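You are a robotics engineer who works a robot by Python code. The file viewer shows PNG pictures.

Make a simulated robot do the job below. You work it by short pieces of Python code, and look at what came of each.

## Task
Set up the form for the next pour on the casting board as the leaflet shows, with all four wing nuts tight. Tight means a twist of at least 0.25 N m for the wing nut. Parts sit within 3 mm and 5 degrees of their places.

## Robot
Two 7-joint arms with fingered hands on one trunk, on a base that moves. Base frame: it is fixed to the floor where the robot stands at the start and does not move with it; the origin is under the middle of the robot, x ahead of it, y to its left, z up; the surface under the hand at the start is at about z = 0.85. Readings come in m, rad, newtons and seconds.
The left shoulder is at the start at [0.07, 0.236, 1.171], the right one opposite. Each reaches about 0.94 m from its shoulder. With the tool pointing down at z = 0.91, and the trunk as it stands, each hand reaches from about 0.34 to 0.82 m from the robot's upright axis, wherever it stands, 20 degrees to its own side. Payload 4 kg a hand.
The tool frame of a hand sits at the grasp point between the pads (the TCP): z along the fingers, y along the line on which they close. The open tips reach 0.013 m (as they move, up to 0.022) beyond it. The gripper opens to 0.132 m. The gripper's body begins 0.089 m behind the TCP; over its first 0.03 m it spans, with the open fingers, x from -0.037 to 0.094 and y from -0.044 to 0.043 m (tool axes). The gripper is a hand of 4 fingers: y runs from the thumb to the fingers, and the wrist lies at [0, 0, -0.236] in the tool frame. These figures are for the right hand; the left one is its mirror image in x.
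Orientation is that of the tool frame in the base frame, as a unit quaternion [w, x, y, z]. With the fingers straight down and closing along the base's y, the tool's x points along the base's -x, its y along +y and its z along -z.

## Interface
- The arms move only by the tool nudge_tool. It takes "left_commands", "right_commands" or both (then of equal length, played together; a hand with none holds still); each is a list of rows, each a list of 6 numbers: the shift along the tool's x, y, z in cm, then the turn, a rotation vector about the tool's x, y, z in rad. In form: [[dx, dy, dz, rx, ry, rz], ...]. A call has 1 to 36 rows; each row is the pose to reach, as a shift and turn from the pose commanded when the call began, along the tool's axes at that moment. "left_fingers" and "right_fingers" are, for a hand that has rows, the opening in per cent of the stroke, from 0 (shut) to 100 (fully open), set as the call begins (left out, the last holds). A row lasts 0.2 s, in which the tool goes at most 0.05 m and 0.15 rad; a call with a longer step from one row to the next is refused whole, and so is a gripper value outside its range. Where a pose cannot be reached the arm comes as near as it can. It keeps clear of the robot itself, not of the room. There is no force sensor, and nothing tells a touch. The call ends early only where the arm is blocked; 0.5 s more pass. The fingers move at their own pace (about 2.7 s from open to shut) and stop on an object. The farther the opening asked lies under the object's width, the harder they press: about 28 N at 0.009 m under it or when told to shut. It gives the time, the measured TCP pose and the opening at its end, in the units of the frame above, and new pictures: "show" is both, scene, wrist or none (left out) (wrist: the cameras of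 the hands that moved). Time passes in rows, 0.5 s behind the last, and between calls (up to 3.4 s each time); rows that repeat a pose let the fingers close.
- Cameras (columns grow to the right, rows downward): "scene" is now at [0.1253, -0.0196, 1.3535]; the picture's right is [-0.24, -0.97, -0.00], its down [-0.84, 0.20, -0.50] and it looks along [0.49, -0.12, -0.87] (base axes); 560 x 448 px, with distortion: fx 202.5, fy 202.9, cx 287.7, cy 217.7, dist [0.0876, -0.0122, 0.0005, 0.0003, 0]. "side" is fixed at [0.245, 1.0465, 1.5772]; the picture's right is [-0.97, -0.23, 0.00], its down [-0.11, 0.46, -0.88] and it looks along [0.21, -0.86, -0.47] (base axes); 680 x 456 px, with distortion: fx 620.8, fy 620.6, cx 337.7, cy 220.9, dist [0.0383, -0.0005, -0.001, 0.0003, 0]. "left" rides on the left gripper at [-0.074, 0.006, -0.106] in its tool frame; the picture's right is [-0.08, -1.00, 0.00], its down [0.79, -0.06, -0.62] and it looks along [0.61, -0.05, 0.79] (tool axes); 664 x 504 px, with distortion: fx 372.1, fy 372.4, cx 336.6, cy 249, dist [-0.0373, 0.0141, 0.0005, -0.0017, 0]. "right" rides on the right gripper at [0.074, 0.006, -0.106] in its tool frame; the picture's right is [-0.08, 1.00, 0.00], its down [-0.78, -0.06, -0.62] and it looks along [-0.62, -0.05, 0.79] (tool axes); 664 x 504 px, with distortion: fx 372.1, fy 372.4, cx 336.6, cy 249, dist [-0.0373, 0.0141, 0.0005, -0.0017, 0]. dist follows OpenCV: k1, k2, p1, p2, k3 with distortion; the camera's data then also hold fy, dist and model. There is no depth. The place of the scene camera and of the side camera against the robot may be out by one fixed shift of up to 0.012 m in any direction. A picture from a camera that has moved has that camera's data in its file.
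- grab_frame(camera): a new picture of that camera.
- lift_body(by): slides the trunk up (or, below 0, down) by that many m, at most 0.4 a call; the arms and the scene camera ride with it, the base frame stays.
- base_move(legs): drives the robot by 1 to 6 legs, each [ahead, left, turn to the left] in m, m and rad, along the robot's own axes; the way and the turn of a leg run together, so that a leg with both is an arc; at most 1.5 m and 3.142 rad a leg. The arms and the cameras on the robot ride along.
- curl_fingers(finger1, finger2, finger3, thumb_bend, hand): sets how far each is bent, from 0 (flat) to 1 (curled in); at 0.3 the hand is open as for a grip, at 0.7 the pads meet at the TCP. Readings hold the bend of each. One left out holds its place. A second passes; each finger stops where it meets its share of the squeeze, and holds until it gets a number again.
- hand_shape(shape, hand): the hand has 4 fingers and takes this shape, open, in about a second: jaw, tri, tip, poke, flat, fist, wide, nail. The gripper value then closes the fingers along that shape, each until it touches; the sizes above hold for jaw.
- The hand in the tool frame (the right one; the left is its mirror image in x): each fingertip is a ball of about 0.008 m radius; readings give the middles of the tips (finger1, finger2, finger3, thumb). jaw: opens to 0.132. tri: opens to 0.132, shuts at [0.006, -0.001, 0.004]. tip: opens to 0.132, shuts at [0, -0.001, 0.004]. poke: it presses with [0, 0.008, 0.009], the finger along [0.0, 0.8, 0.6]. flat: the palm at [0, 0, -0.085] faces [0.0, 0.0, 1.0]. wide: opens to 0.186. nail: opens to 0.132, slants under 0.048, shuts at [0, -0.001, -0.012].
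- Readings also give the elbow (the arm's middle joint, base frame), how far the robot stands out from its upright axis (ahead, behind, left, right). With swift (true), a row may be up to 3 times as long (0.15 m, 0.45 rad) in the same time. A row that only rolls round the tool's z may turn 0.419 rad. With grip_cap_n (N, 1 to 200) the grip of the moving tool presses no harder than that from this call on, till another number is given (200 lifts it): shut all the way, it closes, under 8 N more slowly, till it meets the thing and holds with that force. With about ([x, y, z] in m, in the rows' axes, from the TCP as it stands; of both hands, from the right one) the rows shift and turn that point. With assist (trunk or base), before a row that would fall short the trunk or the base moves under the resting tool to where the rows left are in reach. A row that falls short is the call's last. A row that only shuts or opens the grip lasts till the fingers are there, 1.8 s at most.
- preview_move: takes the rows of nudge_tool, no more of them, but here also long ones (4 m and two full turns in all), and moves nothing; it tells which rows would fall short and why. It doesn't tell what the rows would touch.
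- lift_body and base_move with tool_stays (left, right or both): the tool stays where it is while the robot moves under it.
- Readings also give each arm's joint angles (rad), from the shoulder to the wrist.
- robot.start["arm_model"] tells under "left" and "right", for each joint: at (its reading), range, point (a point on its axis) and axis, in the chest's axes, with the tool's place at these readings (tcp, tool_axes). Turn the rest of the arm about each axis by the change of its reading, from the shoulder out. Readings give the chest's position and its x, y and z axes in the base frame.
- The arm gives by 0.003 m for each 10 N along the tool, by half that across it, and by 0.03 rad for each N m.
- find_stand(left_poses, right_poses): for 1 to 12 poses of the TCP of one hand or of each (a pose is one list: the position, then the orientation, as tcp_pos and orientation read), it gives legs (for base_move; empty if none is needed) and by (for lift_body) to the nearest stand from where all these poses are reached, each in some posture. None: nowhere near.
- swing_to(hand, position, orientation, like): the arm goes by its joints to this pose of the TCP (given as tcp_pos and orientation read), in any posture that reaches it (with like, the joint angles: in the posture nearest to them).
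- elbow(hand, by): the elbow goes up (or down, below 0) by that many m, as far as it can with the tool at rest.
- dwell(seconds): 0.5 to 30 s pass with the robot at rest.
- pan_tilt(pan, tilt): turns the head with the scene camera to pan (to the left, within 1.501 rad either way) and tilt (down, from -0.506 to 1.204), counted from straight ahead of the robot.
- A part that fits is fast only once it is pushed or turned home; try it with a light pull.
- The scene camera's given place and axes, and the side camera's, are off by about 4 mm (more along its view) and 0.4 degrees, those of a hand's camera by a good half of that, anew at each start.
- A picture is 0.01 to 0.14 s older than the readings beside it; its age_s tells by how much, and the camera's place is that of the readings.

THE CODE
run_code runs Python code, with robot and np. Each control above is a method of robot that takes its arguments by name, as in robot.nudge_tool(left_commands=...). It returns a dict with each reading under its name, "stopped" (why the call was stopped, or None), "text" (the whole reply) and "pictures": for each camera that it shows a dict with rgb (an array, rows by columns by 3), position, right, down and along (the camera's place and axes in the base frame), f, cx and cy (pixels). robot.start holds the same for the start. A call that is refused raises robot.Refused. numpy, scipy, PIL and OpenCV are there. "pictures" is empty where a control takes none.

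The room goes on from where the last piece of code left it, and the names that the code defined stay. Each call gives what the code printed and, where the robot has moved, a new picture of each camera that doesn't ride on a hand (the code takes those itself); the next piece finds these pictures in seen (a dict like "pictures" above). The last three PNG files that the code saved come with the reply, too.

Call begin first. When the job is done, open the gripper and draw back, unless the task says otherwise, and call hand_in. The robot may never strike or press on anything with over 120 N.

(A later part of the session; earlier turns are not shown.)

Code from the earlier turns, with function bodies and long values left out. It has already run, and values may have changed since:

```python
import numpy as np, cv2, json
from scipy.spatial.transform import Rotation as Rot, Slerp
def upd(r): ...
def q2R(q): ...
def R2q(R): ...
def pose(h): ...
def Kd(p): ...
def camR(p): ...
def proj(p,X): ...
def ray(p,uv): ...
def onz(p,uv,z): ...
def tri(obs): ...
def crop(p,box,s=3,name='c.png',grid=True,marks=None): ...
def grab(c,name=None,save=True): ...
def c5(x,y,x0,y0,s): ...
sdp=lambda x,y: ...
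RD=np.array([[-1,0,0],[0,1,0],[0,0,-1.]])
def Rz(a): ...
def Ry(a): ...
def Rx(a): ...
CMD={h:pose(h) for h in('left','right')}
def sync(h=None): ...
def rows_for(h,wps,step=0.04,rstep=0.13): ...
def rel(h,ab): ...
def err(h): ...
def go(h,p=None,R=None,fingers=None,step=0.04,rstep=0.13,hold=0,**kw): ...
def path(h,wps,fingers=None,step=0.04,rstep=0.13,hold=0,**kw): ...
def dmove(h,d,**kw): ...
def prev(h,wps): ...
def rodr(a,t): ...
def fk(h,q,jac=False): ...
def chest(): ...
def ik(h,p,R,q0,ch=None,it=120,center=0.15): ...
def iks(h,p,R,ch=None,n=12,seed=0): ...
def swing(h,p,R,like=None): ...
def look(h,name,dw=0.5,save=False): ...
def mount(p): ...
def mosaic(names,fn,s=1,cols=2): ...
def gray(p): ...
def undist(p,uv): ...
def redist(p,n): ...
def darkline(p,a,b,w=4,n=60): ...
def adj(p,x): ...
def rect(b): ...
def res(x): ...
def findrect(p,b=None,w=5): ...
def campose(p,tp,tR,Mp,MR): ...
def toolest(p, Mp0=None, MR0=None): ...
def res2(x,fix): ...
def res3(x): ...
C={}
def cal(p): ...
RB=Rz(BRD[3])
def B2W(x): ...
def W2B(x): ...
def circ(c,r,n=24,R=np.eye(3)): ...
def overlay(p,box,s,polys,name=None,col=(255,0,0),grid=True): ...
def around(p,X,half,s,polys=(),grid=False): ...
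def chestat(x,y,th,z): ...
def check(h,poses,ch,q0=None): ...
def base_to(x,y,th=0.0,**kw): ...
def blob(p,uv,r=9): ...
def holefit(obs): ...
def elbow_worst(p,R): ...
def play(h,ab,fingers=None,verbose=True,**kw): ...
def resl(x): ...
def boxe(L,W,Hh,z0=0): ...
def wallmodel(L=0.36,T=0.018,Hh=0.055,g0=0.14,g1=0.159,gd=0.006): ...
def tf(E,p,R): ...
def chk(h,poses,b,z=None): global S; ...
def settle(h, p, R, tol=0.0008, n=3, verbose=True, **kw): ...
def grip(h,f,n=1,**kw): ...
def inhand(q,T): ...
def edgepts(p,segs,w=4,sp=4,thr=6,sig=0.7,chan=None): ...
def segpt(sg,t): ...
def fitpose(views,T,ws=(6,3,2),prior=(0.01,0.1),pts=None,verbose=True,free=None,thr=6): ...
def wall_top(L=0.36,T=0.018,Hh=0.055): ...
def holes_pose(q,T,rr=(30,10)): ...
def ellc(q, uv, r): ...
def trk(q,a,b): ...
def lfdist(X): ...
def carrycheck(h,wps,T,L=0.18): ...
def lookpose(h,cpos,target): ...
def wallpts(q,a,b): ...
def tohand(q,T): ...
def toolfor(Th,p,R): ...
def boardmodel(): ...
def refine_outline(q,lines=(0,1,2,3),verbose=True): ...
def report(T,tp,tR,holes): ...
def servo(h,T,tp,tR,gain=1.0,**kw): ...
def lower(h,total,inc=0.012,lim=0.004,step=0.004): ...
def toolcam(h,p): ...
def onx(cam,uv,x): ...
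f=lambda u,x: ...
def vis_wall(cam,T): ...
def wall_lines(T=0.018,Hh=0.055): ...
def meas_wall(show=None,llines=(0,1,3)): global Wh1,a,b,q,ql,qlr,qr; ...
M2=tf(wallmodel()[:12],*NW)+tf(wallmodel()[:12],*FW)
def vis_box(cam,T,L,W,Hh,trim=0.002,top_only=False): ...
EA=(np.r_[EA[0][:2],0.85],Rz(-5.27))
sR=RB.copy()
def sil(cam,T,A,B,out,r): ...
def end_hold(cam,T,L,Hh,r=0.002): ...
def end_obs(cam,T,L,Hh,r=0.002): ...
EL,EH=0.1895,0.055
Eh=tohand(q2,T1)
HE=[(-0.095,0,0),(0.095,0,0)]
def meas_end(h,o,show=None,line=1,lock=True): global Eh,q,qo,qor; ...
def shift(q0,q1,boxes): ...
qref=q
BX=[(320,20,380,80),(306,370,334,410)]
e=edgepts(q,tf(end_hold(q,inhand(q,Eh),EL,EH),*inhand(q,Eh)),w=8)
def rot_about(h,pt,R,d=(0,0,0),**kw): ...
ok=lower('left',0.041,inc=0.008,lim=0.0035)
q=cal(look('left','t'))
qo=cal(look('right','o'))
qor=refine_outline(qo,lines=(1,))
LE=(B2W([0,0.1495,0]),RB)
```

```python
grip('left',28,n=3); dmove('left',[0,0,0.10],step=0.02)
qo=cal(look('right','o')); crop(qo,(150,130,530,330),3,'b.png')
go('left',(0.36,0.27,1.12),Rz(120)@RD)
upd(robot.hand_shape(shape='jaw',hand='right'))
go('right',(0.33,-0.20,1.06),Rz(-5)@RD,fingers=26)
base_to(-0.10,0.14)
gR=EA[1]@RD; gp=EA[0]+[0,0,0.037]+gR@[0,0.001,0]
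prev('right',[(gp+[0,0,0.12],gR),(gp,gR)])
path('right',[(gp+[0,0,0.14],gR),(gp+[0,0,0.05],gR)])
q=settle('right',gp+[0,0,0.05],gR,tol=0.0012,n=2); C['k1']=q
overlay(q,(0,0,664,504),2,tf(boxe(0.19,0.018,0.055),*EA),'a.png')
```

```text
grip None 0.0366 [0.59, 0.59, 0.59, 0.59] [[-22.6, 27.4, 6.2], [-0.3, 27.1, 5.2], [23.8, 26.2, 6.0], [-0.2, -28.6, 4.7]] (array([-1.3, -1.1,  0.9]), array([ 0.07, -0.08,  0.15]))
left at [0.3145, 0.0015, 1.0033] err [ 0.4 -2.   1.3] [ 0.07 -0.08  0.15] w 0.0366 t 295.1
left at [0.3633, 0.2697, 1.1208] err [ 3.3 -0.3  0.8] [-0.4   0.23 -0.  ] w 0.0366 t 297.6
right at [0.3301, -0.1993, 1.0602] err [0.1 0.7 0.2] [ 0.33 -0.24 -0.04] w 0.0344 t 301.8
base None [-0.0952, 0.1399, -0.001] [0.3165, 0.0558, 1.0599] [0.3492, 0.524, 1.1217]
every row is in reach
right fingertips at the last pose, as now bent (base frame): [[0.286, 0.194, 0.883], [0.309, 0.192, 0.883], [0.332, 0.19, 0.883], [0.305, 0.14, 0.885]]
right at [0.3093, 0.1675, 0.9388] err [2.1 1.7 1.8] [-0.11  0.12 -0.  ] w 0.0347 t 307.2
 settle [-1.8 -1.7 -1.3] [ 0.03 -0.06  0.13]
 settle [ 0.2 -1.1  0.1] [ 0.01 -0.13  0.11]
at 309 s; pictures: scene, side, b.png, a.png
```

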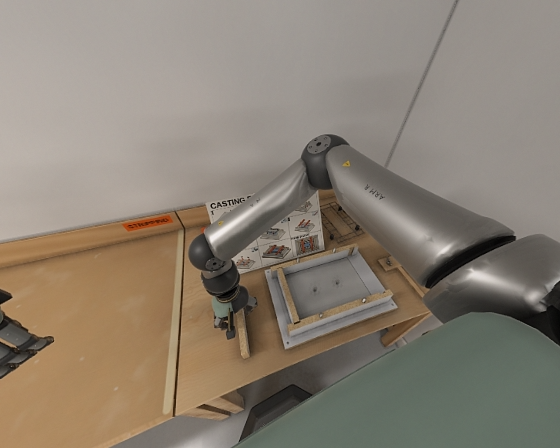

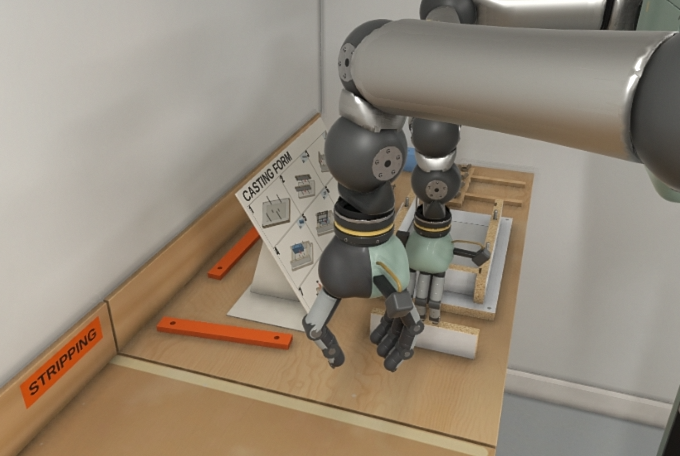

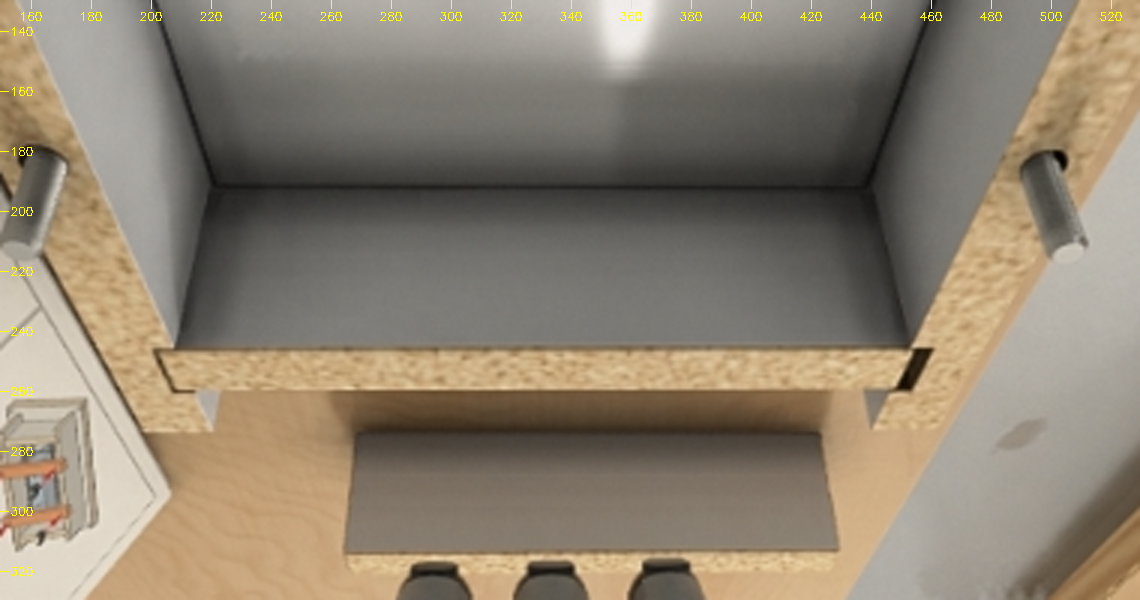

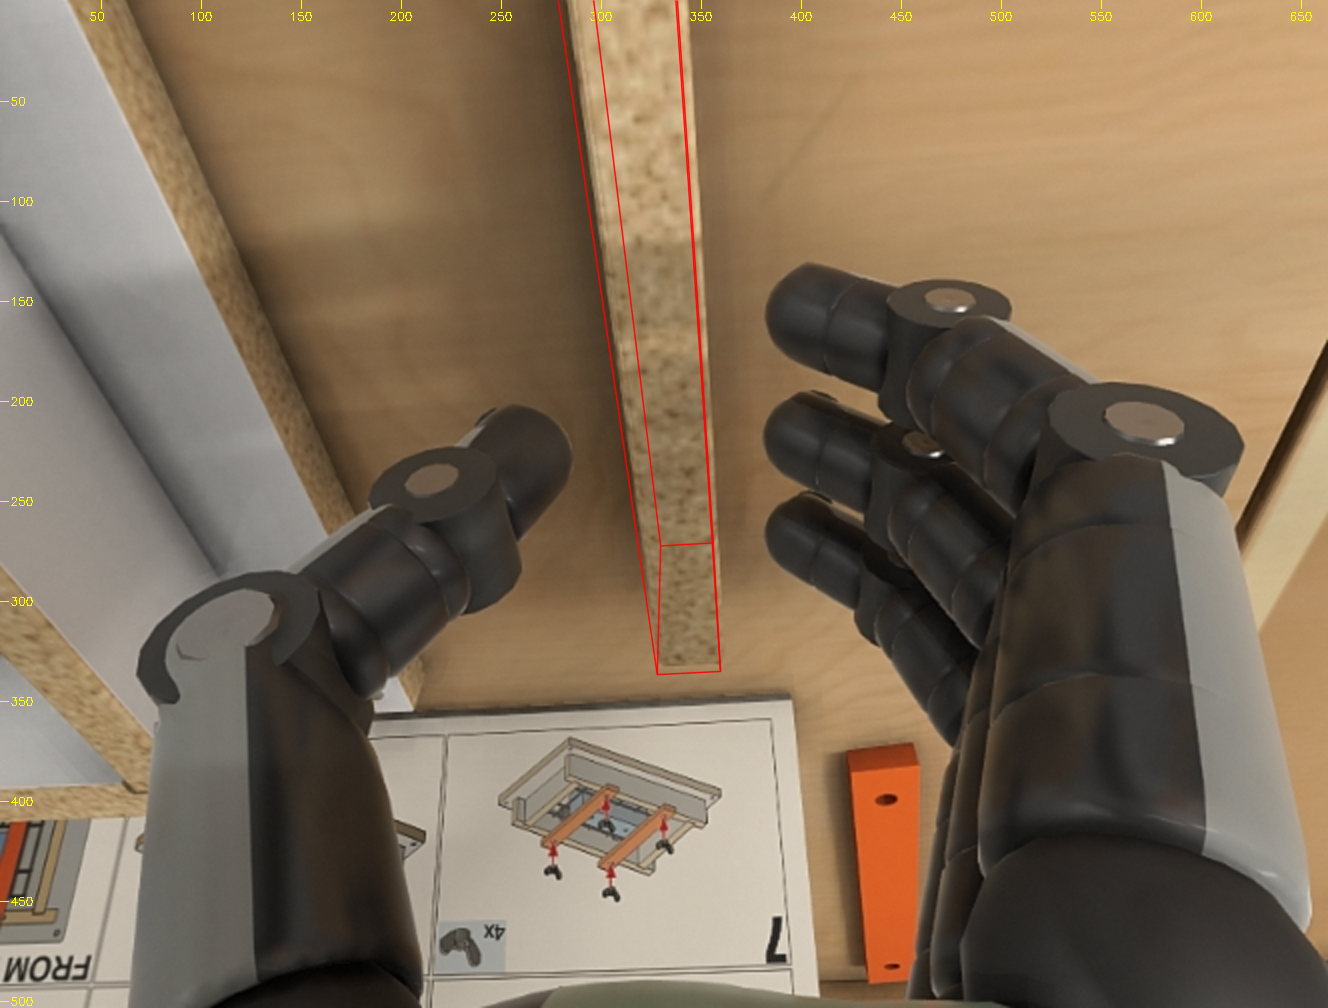

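```python
dmove('right',gR@[0,0.001,0]+[0,0,-0.025],step=0.012); dmove('right',[0,0,-0.026],step=0.008)
grip('right',0,n=2); q=C['k2']=cal(look('right','k2'))
T=fitpose([(q,end_hold(q,EA,EL,EH))],EA,prior=(0.001,0.003,0.0002,0.0005,0.0005,0.02)); Eh=tohand(q,T)
dmove('right',[0,0,0.01],step=0.004); q=C['k3']=cal(look('right','k3'))
BX=[(275,20,335,80),(330,370,360,405)]; print(shift(C['k2'],q,BX))
go('right',(0.31,0.166,1.02),gR,step=0.02)
go('right',(0.31,0.03,1.02),gR,step=0.03)
base_to(-0.10,-0.10)
sp=B2W([0,-0.1495,0.055+0.012]); tp_,tR_=toolfor(Eh,sp,sR); print(tp_)
prev('right',[(tp_+[0,0,0.04],tR_),(tp_-[0,0,0.07],tR_)]); print(elbow_worst(tp_,tR_))
lp,lR=lookpose('left',np.array([0.31,-0.05,1.08]),B2W([0,-0.1495,0.05])); print(lp); prev('left',[(lp,lR)])
```

```text
right at [0.3064, 0.1686, 0.9125] err [0.5 3.2 1.5] [-0.13  0.28 -0.22] w 0.0347 t 309.6
right at [0.3058, 0.1686, 0.8865] err [-0.1  3.2  1.5] [-0.02  0.27 -0.22] w 0.0347 t 310.8
grip None 0.0159 [0.67, 0.67, 0.67, 0.64] [[23.3, 12.7, 4.6], [-0.2, 13.3, 5.2], [-23.3, 13.4, 5.0], [0.1, -18.0, 2.0]] (array([-0.2,  2.9,  1.3]), array([-0.02,  0.27, -0.22]))
fit n 22 med 0.37 d [-2.2  1.6  0. ] [-0.   -0.    0.67] sd [0.46 0.07 0.21] [0.03 0.03 0.06]
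right at [0.3066, 0.1675, 0.8951] err [0.7 2.1 0.1] [-0.02  0.27 -0.22] w 0.0168 t 314.0
[(0.2, -0.3, 1.0), (-0.0, 0.2, 0.98)]
right at [0.3099, 0.1683, 1.0205] err [-0.1  2.3  0.5] [ 0.01  0.11 -0.12] w 0.0168 t 316.4
right at [0.3098, 0.0275, 1.0228] err [-0.2 -2.5  2.8] [ 0.01  0.11 -0.12] w 0.0168 t 318.0
base None [-0.098, -0.0987, 0.003] [0.3065, -0.206, 1.0227] [0.3435, 0.2895, 1.1211]
[ 0.2908 -0.2938  0.9703]
every row is in reach
right fingertips at the last pose, as now bent (base frame): [[0.269, -0.279, 0.896], [0.292, -0.281, 0.895], [0.315, -0.282, 0.895], [0.289, -0.311, 0.897]]
-0.5680717753157171
[ 0.2979 -0.1514  1.0035]
every row is in reach
left fingertips at the last pose, as now bent (base frame): [[0.274, -0.127, 0.99], [0.271, -0.148, 0.998], [0.268, -0.17, 1.004], [0.325, -0.156, 0.999]]
at 320 s; pictures: scene, side
```

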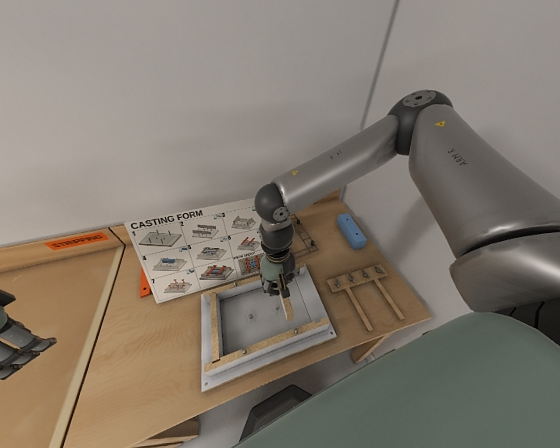

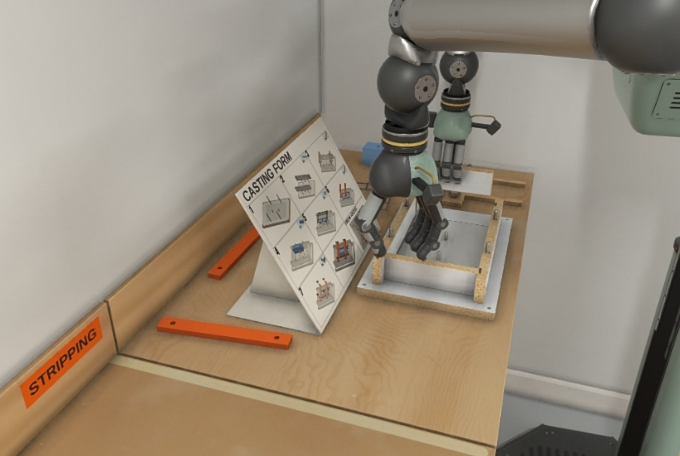

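```python
path('right',[(tp_+[0,0,0.045],tR_),(tp_,tR_)],step=0.02)
upd(robot.hand_shape(shape='wide',hand='left'))
lp,lR=lookpose('left',np.array([0.31,-0.06,1.08]),B2W([0,-0.1495,0.05]))
path('left',[(lp+[0,0.1,0.04],lR),(lp,lR)],step=0.035)
qo=cal(look('left','o',dw=1)); q=cal(look('right','t')); qor=refine_outline(qo,lines=(3,))
print(shift(C['k2'],q,BX))
T=inhand(q,Eh); report(T,sp,sR,HE)
overlay(qor,(150,130,530,380),3.5,tf(end_obs(qor,T,EL,EH),*T)+M2+boardmodel()[:4],'a.png')
overlay(q,(100,0,600,504),2,tf(end_hold(q,T,EL,EH),*T)+M2,'b.png')
```

```text
right at [0.2926, -0.2959, 0.969] err [ 1.8 -2.1 -1.3] [ 0.06  0.07 -0.04] w 0.0164 t 322.4
left at [0.2958, -0.1601, 1.0019] err [-2.  -0.2  0.3] [-0.03  0.16 -0.14] w 0.1858 t 327.7
outline n 58 [ 0.01 -0.94 -0.08] [-0.06  0.01 -0.09] 0.04
[(-12.0, 2.0, 0.86), (-6.5, -0.8, 0.79)]
 centre err (board axes) mm [ 2.25 -2.68  0.64] rot [0.26 0.05 0.07]  holes [[2.25, -2.79, 0.72], [2.25, -2.57, 0.57]]
at 329 s; pictures: scene, side, a.png, b.png
```

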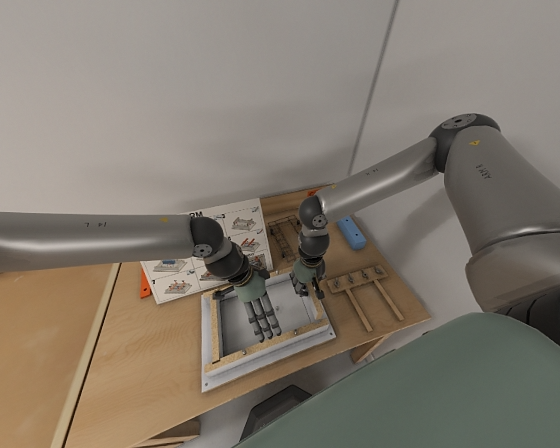

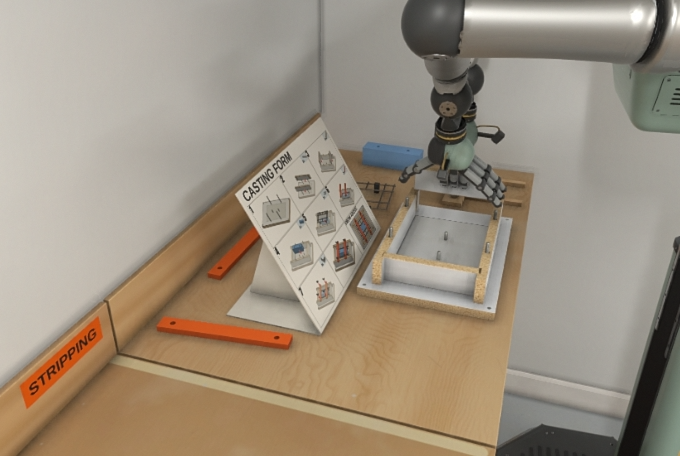

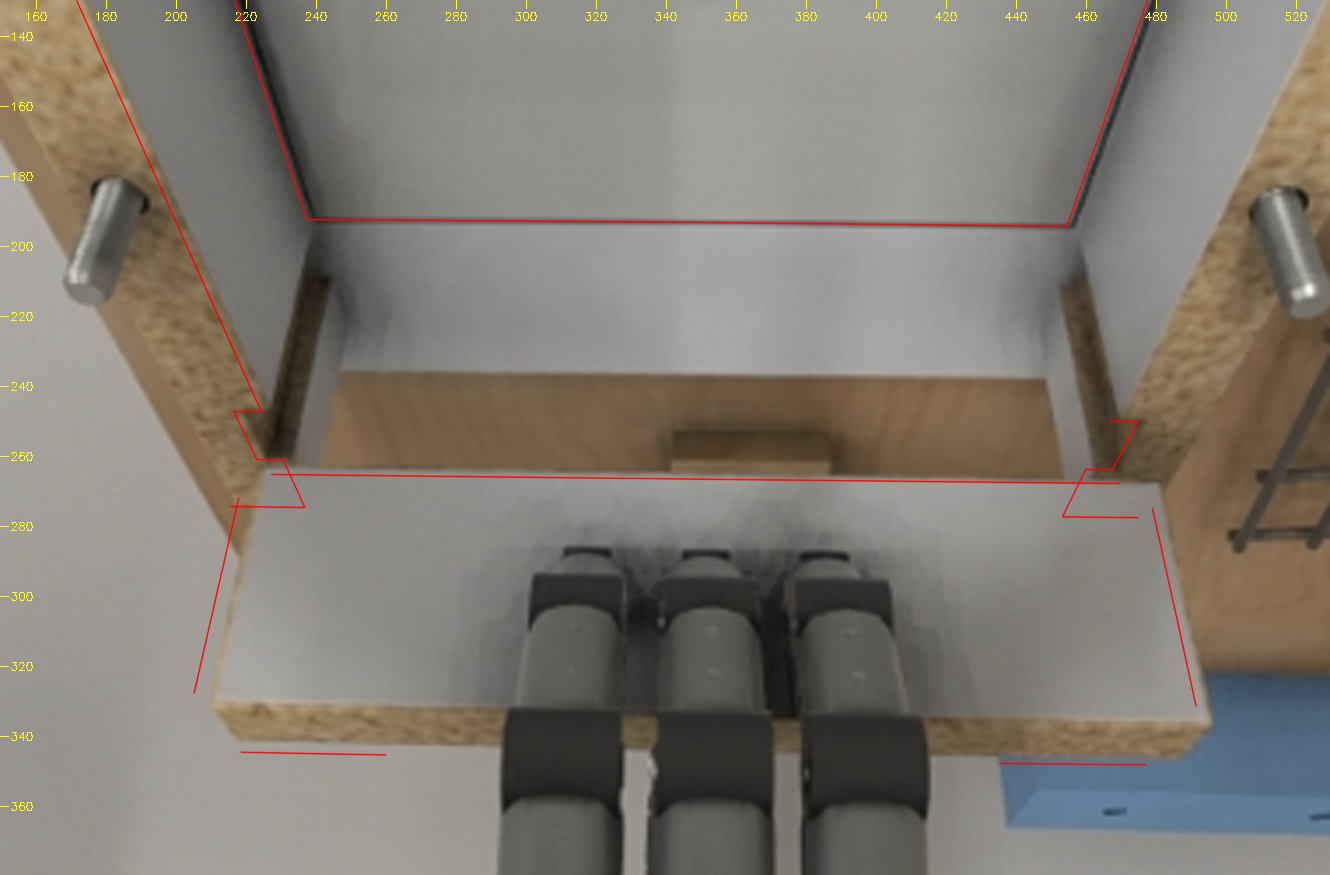

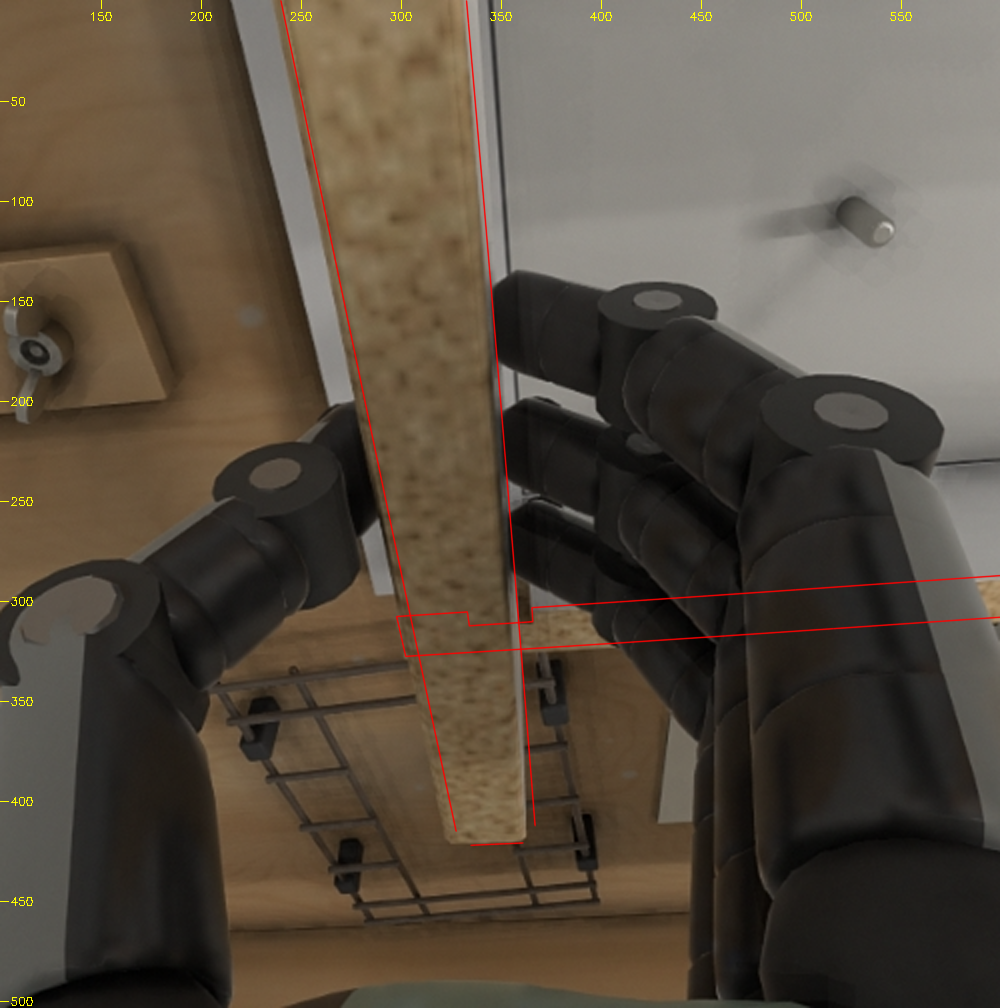

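```python
crop(q,(230,0,380,140),7,'b.png')
def end_hold2(cam,T,L,Hh,r=0.002):
    c=T[1].T@(cam['position']-T[0]); s=-np.sign(c[0]); b=0.009-r; z=Hh-r; a=L/2-r
    E=[sil(cam,T,[s*a,-b+0.001,z],[s*a,b-0.001,z],[s,0,1],r)]
    for y in(-1,1):
        if c[1]*y>0.0095: E+=[sil(cam,T,[-s*0.08,y*b,r],[-s*0.025,y*b,r],[0,y,0],r)]
        else: E+=[sil(cam,T,[-s*0.08,y*b,z],[s*(a-0.003),y*b,z],[0,y,0],r)]
    return E
piv=T[0]+T[1]@[0,0,0.033]
for roll0 in (4,7):
  for Hh in (0.053,0.054,0.055):
    R_=Rot.from_rotvec(T[1]@[np.radians(roll0),0,0]).as_matrix(); T0=(piv+R_@(T[0]-piv)+T[1]@[0.003,0,-0.001],R_@T[1])
    print(roll0,Hh,end=' ')
    T1=fitpose([(qor,end_obs(qor,T0,EL,Hh)),(q,end_hold2(q,T0,EL,Hh))],T0,ws=(5,3,2))
    report(T1,sp,sR,HE)
    if Hh==0.054: Tk=T1
overlay(qor,(150,130,530,380),3.5,tf(end_obs(qor,Tk,EL,0.054),*Tk)+M2,'a.png')
overlay(q,(200,0,400,440),2.5,tf(end_hold2(q,Tk,EL,0.054),*Tk),'c.png')
```

```text
4 0.053 fit n 211 med 0.19 d [-0.1 -0.3  0.7] [ 0.91 -0.15 -0.64] sd [0.14 0.05 0.07] [0.05 0.08 0.04]
 centre err (board axes) mm [ 5.16 -0.71  0.38] rot [ 5.17 -0.08 -0.59]  holes [[5.16, 0.27, 0.29], [5.15, -1.68, 0.47]]
4 0.054 fit n 219 med 0.16 d [-0.4 -0.4  0.4] [ 0.53 -0.09 -0.69] sd [0.13 0.05 0.06] [0.05 0.06 0.04]
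 centre err (board axes) mm [ 4.89 -0.78  0.11] rot [ 4.8  -0.02 -0.63]  holes [[4.9, 0.27, 0.13], [4.89, -1.83, 0.1]]
4 0.055 fit n 202 med 0.16 d [-0.5 -0.5  0.3] [ 0.06  0.39 -0.86] sd [0.12 0.06 0.07] [0.06 0.07 0.04]
 centre err (board axes) mm [ 4.7  -0.92 -0.02] rot [ 4.33  0.47 -0.78]  holes [[4.71, 0.34, 0.81], [4.69, -2.18, -0.85]]
7 0.053 fit n 211 med 0.19 d [-0.1 -2.   0.7] [-2.09 -0.17 -0.64] sd [0.14 0.06 0.07] [0.05 0.07 0.05]
 centre err (board axes) mm [ 5.16 -0.7   0.39] rot [ 5.17 -0.08 -0.58]  holes [[5.16, 0.27, 0.29], [5.15, -1.67, 0.48]]
7 0.054 fit n 218 med 0.15 d [-0.4 -2.1  0.5] [-2.46 -0.11 -0.69] sd [0.13 0.05 0.06] [0.05 0.06 0.04]
 centre err (board axes) mm [ 4.9  -0.78  0.11] rot [ 4.8  -0.02 -0.63]  holes [[4.9, 0.27, 0.13], [4.89, -1.83, 0.1]]
7 0.055 fit n 203 med 0.15 d [-0.5 -2.2  0.4] [-2.93  0.37 -0.87] sd [0.12 0.06 0.07] [0.06 0.07 0.04]
 centre err (board axes) mm [ 4.7  -0.91 -0.02] rot [ 4.33  0.47 -0.78]  holes [[4.71, 0.35, 0.81], [4.69, -2.17, -0.85]]
at 329 s; pictures: b.png, a.png, c.png
```

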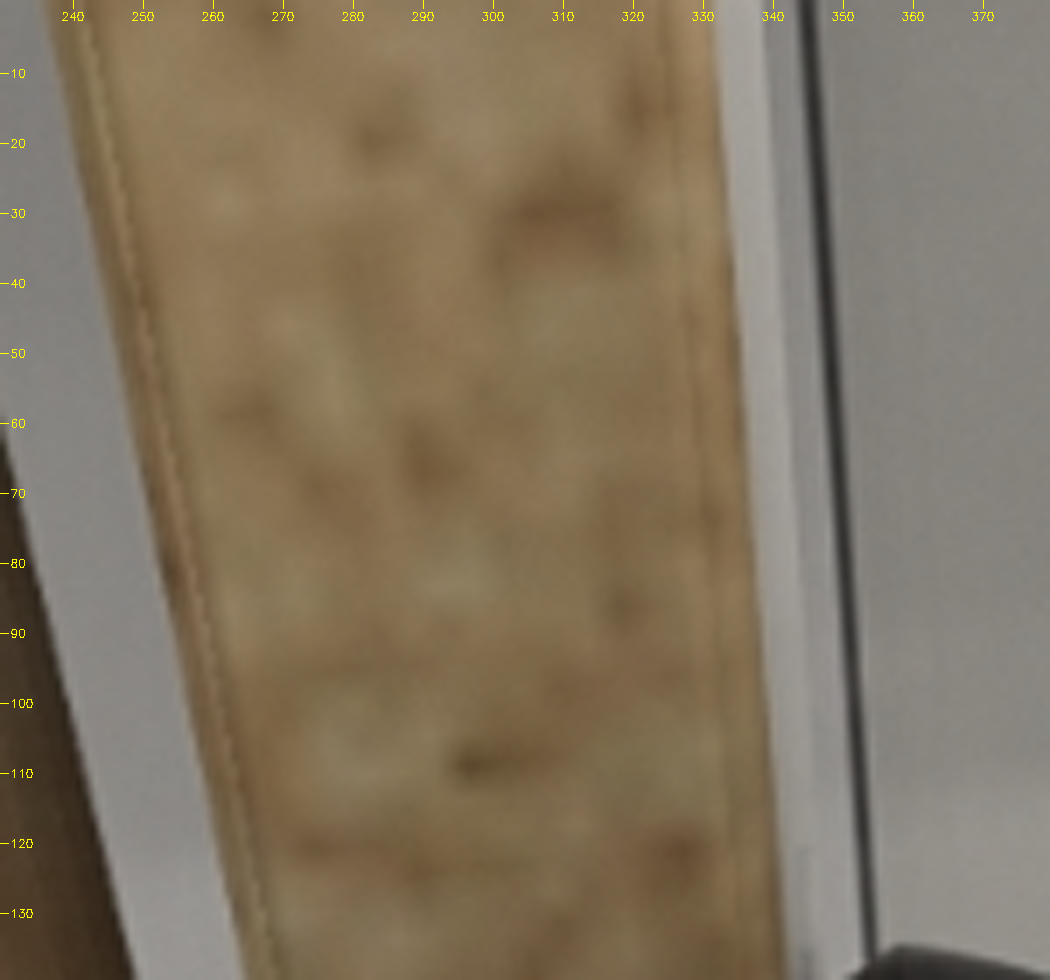

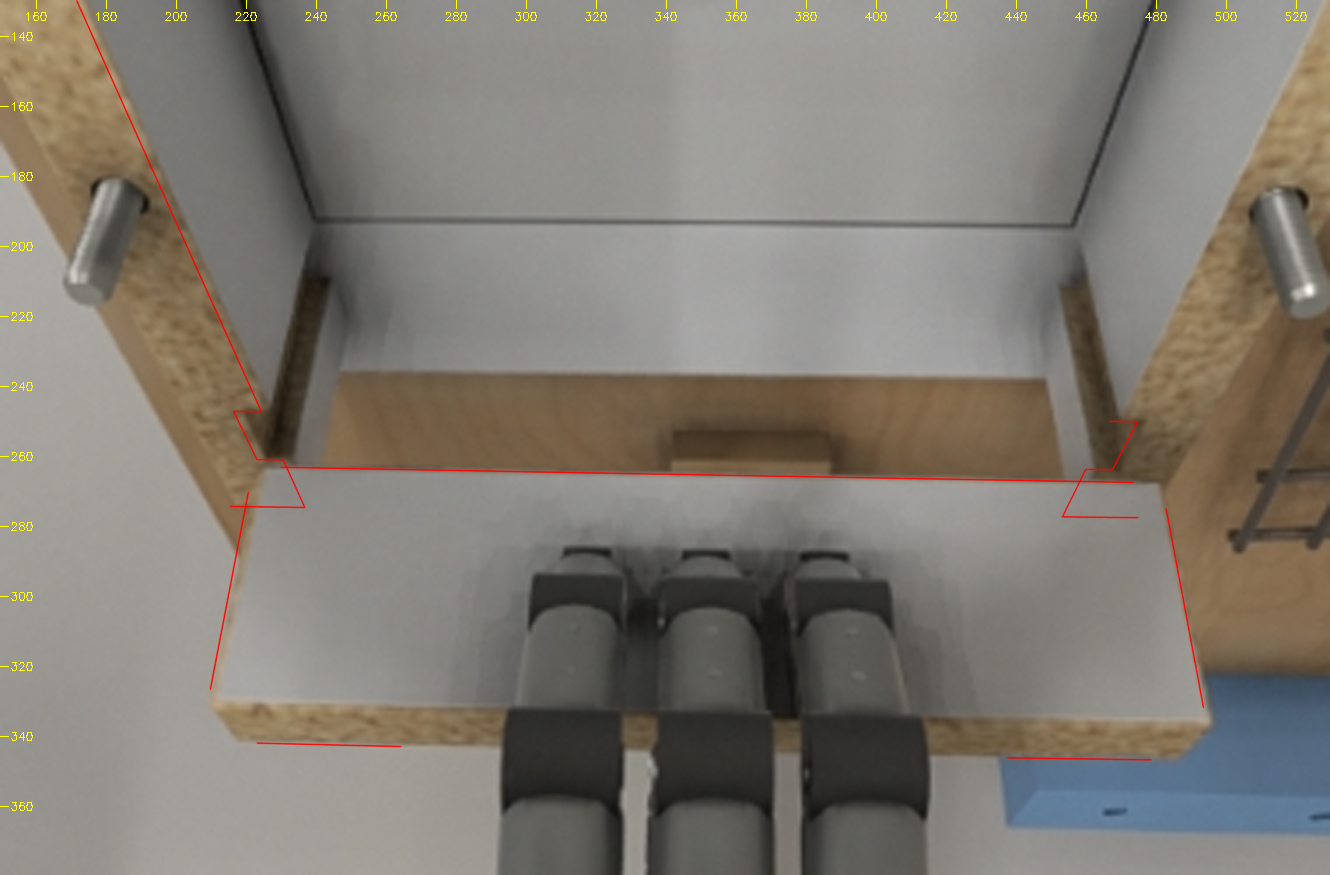

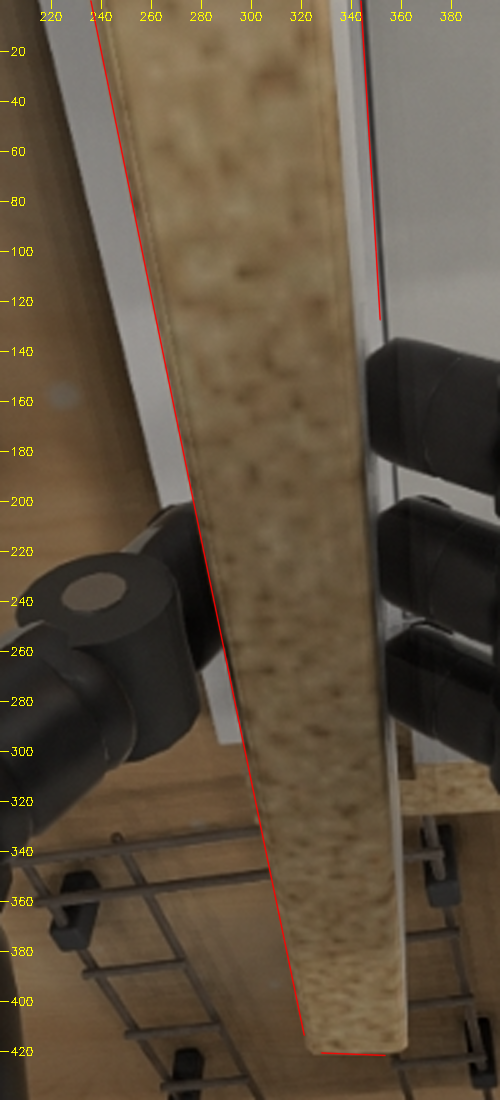

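```python
EH=0.054
R_=Rot.from_rotvec(Tk[1]@[np.radians(-2.0),0,0]).as_matrix(); pv=Tk[0]+Tk[1]@[0,0,0.054]; T0=(pv+R_@(Tk[0]-pv),R_@Tk[1])
qr=refine_outline(q,lines=(3,))
T1=fitpose([(qor,end_obs(qor,T0,EL,EH)),(qr,end_hold2(qr,T0,EL,EH))],T0,ws=(2.5,2,2),thr=3); report(T1,sp,sR,HE)
Eh=tohand(q,T1); qref=q
def meas_end2(show=True):
    global q,qo,qor,qr
    qo=cal(look('left','o',dw=0.7)); q=cal(look('right','t')); qor=refine_outline(qo,lines=(3,),verbose=False); qr=q
    T=inhand(q,Eh)
    T=fitpose([(qor,end_obs(qor,T,EL,EH)),(qr,end_hold2(qr,T,EL,EH))],T,ws=(2.5,2,2),thr=3)
    print(' err',err('right'),shift(qref,q,BX))
    if show:
        mosaic([overlay(qor,(195,225,255,335),8,M2),overlay(qor,(445,225,505,335),8,M2)],'a.png')
        mosaic([overlay(qr,(310,0,370,110),8,tf(end_hold2(qr,T,EL,EH),*T)+boardmodel()[:4]),overlay(qr,(330,260,390,370),8,M2)],'b.png')
    return T
tg=B2W([0.0005,-0.1497,0.058]); servo('right',T1,tg,sR)
for i in range(3):
    T2=meas_end2(); report(T2,tg,sR,HE)
    e=max(np.linalg.norm((T2[0]+T2[1]@h-tg-sR@np.array(h))[:2]) for h in HE)
    if e<0.0007 or i==2: break
    servo('right',T2,tg,sR,gain=0.7)
```

```text
outline n 25 [ 0.11 -0.01 -0.01] [-0.   -0.01  0.01] 0.01
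fit n 224 med 0.1 d [ 0.3  0.2 -0.5] [ 0.04 -0.08  0.05] sd [0.11 0.04 0.05] [0.05 0.05 0.03]
 centre err (board axes) mm [ 5.19 -2.45 -0.47] rot [ 2.84 -0.09 -0.59]  holes [[5.2, -1.47, -0.59], [5.19, -3.42, -0.36]]
fit n 233 med 0.11 d [-0.5 -0.1  0.3] [-0.18 -0.12  0.1 ] sd [0.09 0.04 0.06] [0.04 0.06 0.03]
 err (array([ 0.4,  0.8, -0.7]), array([ 0.25, -0.02, -0.05])) [(0.1, -0.1, 0.98), (0.9, 0.1, 0.93)]
 centre err (board axes) mm [-1.11  3.35 -1.76] rot [-0.17 -0.17 -0.06]  holes [[-1.11, 3.45, -2.04], [-1.11, 3.26, -1.49]]
fit n 229 med 0.09 d [-1.  -0.1  0.7] [-0.41 -0.08  0.06] sd [0.09 0.04 0.06] [0.04 0.05 0.03]
 err (array([ 1.2,  0. , -2.2]), array([ 0.12, -0.12, -0.09])) [(0.3, -0.2, 0.98), (0.9, 0.1, 0.94)]
 centre err (board axes) mm [-0.68  0.56 -0.21] rot [-0.43 -0.09 -0.07]  holes [[-0.68, 0.67, -0.36], [-0.68, 0.44, -0.05]]
fit n 221 med 0.09 d [-0.6 -0.2  0.8] [-0.63  0.16  0.06] sd [0.1  0.04 0.06] [0.05 0.06 0.03]
 err (array([-0. , -0.2, -0.1]), array([-0.18, -0.16, -0.14])) [(0.7, 0.1, 0.99), (1.4, -0.1, 0.93)]
 centre err (board axes) mm [-0.51  0.16  0.47] rot [-0.64  0.1  -0.17]  holes [[-0.5, 0.44, 0.63], [-0.51, -0.12, 0.31]]
at 335 s; pictures: scene, side, a.png, b.png
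```

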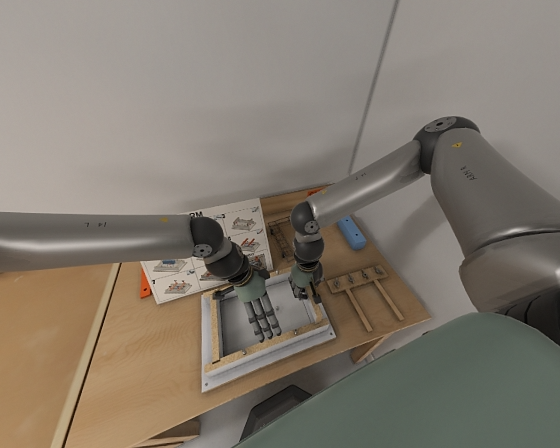

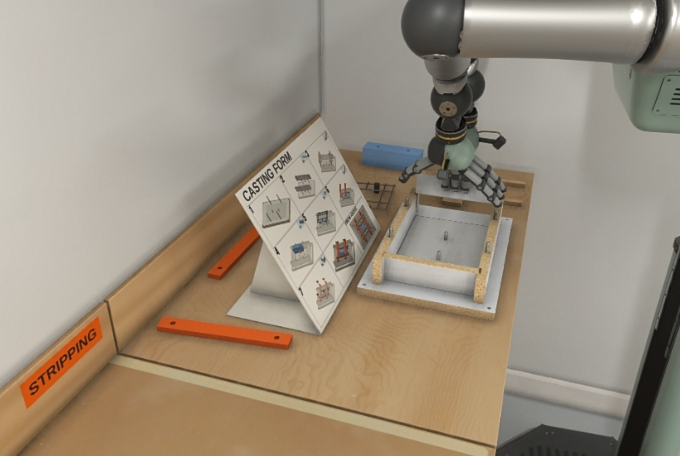

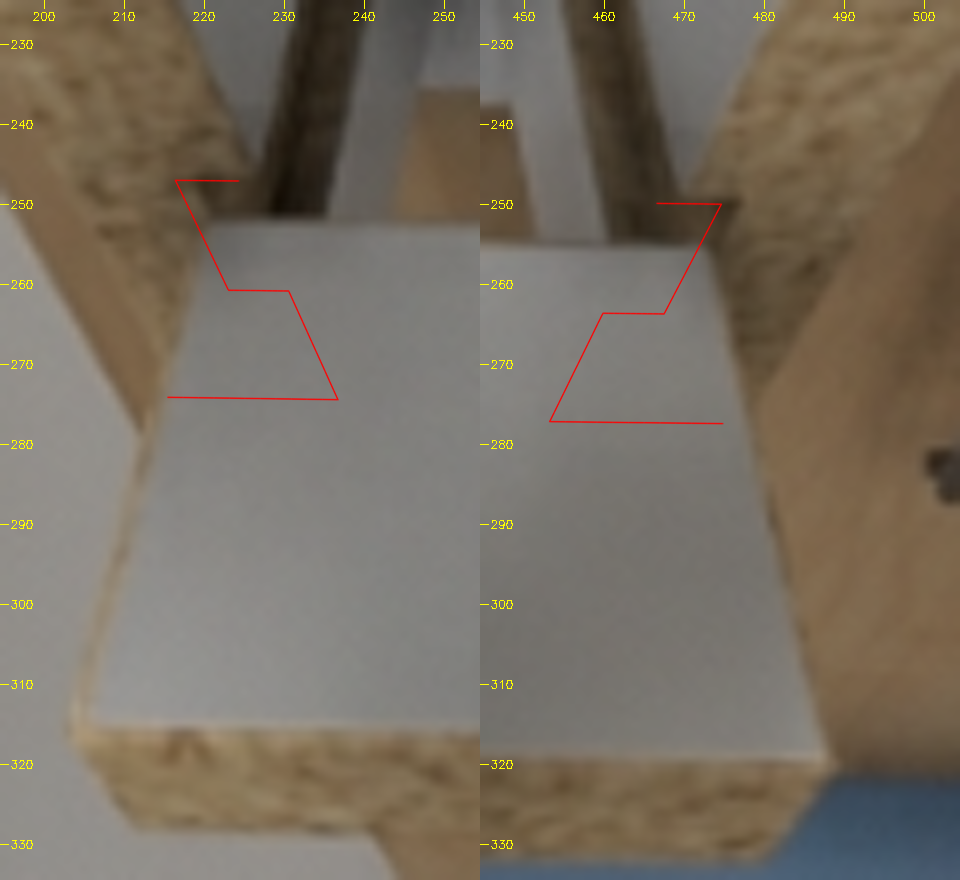

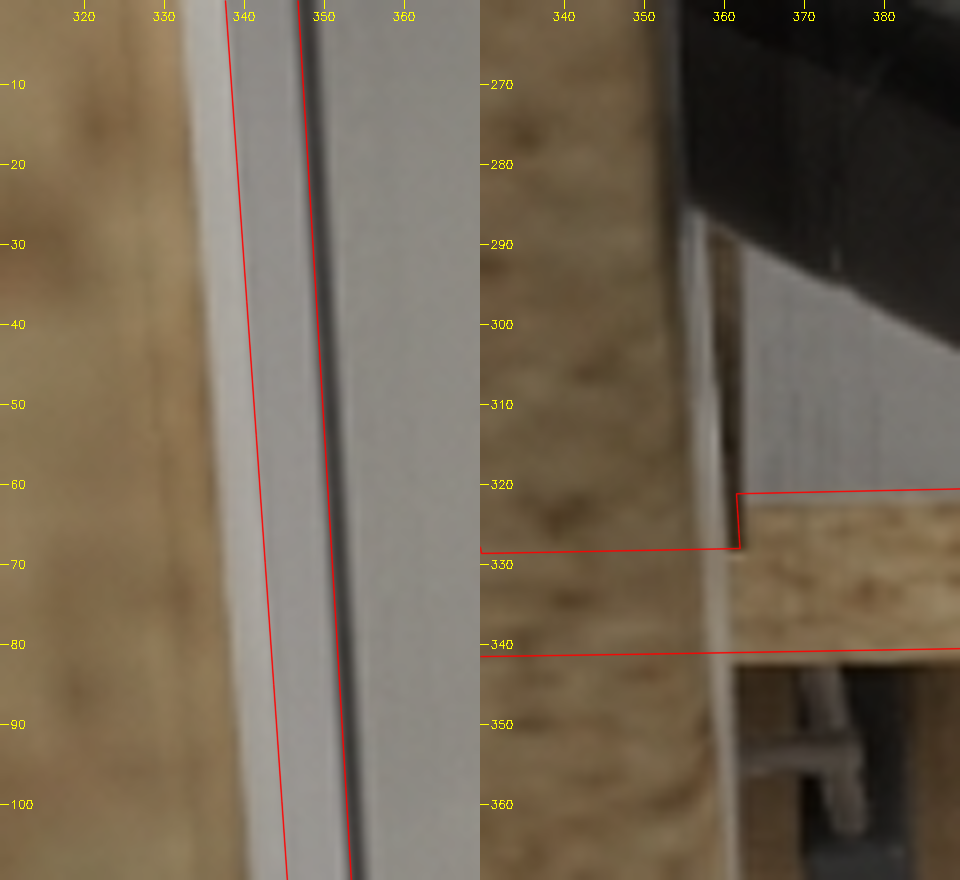

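```python
qref=q
dmove('right',RB@[0.0011,0.0002,-0.001],verbose=False)
for i in range(7):
    dmove('right',[0,0,-0.002],verbose=False); q=cal(look('right','t')); sh=shift(qref,q,BX)
    zb=W2B(inhand(q,Eh)[0]); print((zb*1000).round(1),sh,err('right'))
    if max(abs(v) for s_ in sh for v in s_[:2])>4 or err('right')[0][2]>2.2: break
qo=cal(look('left','o')); qor=refine_outline(qo,lines=(3,))
mosaic([overlay(qor,(195,215,255,325),8,M2),overlay(qor,(445,215,505,325),8,M2)],'a.png')
```

```text
[   0.3 -149.1   55.1] [(-0.1, -0.0, 1.0), (0.1, -0.0, 0.99)] (array([-1. ,  1.4, -0.4]), array([-0.18, -0.16, -0.14]))
[   1.6 -149.3   52.7] [(-0.1, -0.0, 1.0), (0.1, 0.0, 0.99)] (array([ 0.4,  0.4, -0.7]), array([-0.18, -0.16, -0.14]))
[   1.7 -149.5   50.9] [(2.5, 0.3, 0.95), (2.3, -0.2, 0.95)] (array([ 0.4,  0.5, -0.8]), array([-0.18, -0.16, -0.14]))
[   1.3 -148.8   49. ] [(4.1, -0.3, 0.92), (2.5, 0.2, 0.92)] (array([-0.4,  0.7, -0.3]), array([-0.3 , -0.16, -0.25]))
outline n 57 [ 0.01 -0.86 -0.08] [-0.05  0.01 -0.09] 0.03
at 341 s; pictures: scene, side, a.png
```

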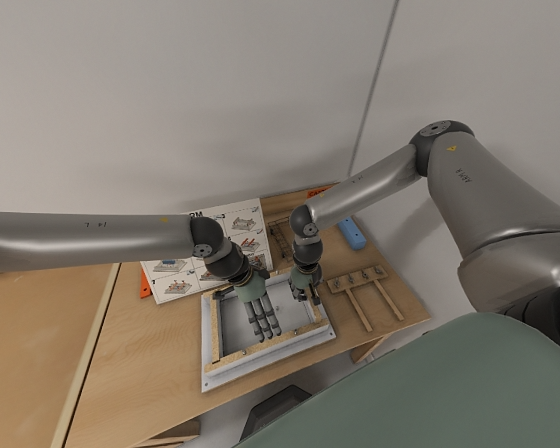

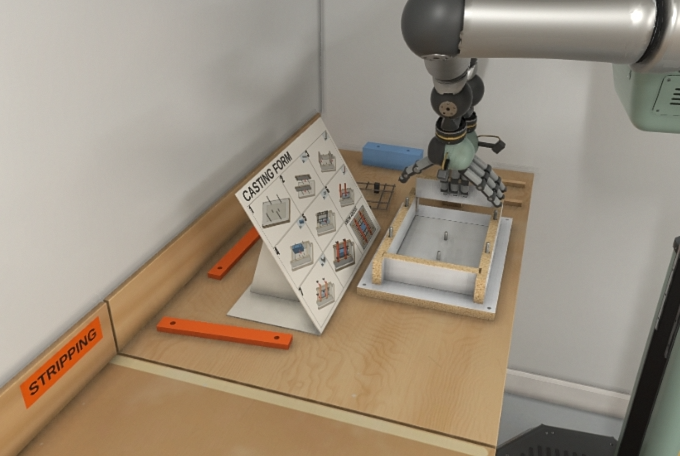

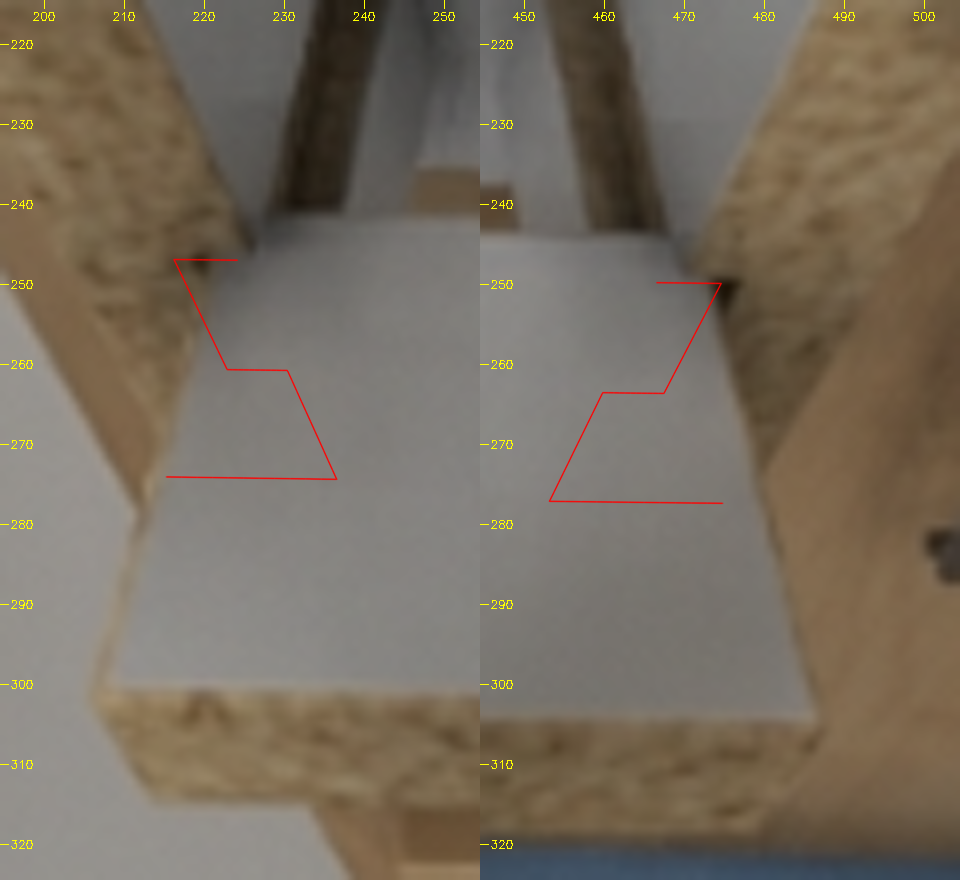

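```python
dmove('right',RB@[0,-0.0004,-0.002],verbose=False)
ok=lower('right',0.044,inc=0.008,lim=0.0035)
q=cal(look('right','t')); print((W2B(inhand(q,Eh)[0])*1000).round(1),shift(qref,q,BX))
if ok: lower('right',0.006,inc=0.002,lim=0.0018)
qo=cal(look('left','o'))
RE=(B2W([0,-0.1495,0]),RB)
overlay(qo,(150,130,530,330),3.5,M2+tf(boxe(0.19,0.018,0.054),*RE),'a.png')
```

```text
down 8.0 z 0.9435 (array([-1.8,  0.9, -0.4]), array([-0.07, -0.15,  0.32]))
  down 16.0 z 0.9352 (array([ 0.4,  0.3, -0.7]), array([ 0.05, -0.16,  0.09]))
  down 24.0 z 0.9271 (array([ 0.6, -0.3, -0.8]), array([ 0.05, -0.16,  0.09]))
  down 32.0 z 0.9196 (array([ 1.4, -0. , -0.3]), array([ 0.05, -0.16,  0.09]))
  down 40.0 z 0.9123 (array([-0.8,  0.6,  0.4]), array([ 0.05, -0.16,  0.09]))
  down 44.0 z 0.909 (array([0.1, 0.6, 1.1]), array([ 0.05, -0.16,  0.09]))
[   1.  -149.2    4.1] [(1.3, -0.5, 0.91), (-0.5, 0.8, 0.92)]
  down 2.0 z 0.907 (array([0.2, 2.2, 1.1]), array([ 0.05, -0.16,  0.09]))
  down 4.0 z 0.9054 (array([-1.1,  0.9,  1.5]), array([ 0.05, -0.16,  0.09]))
  down 6.0 z 0.9036 (array([0.9, 1.2, 1.7]), array([ 0.04, -0.28,  0.09]))
at 349 s; pictures: scene, side, a.png
```

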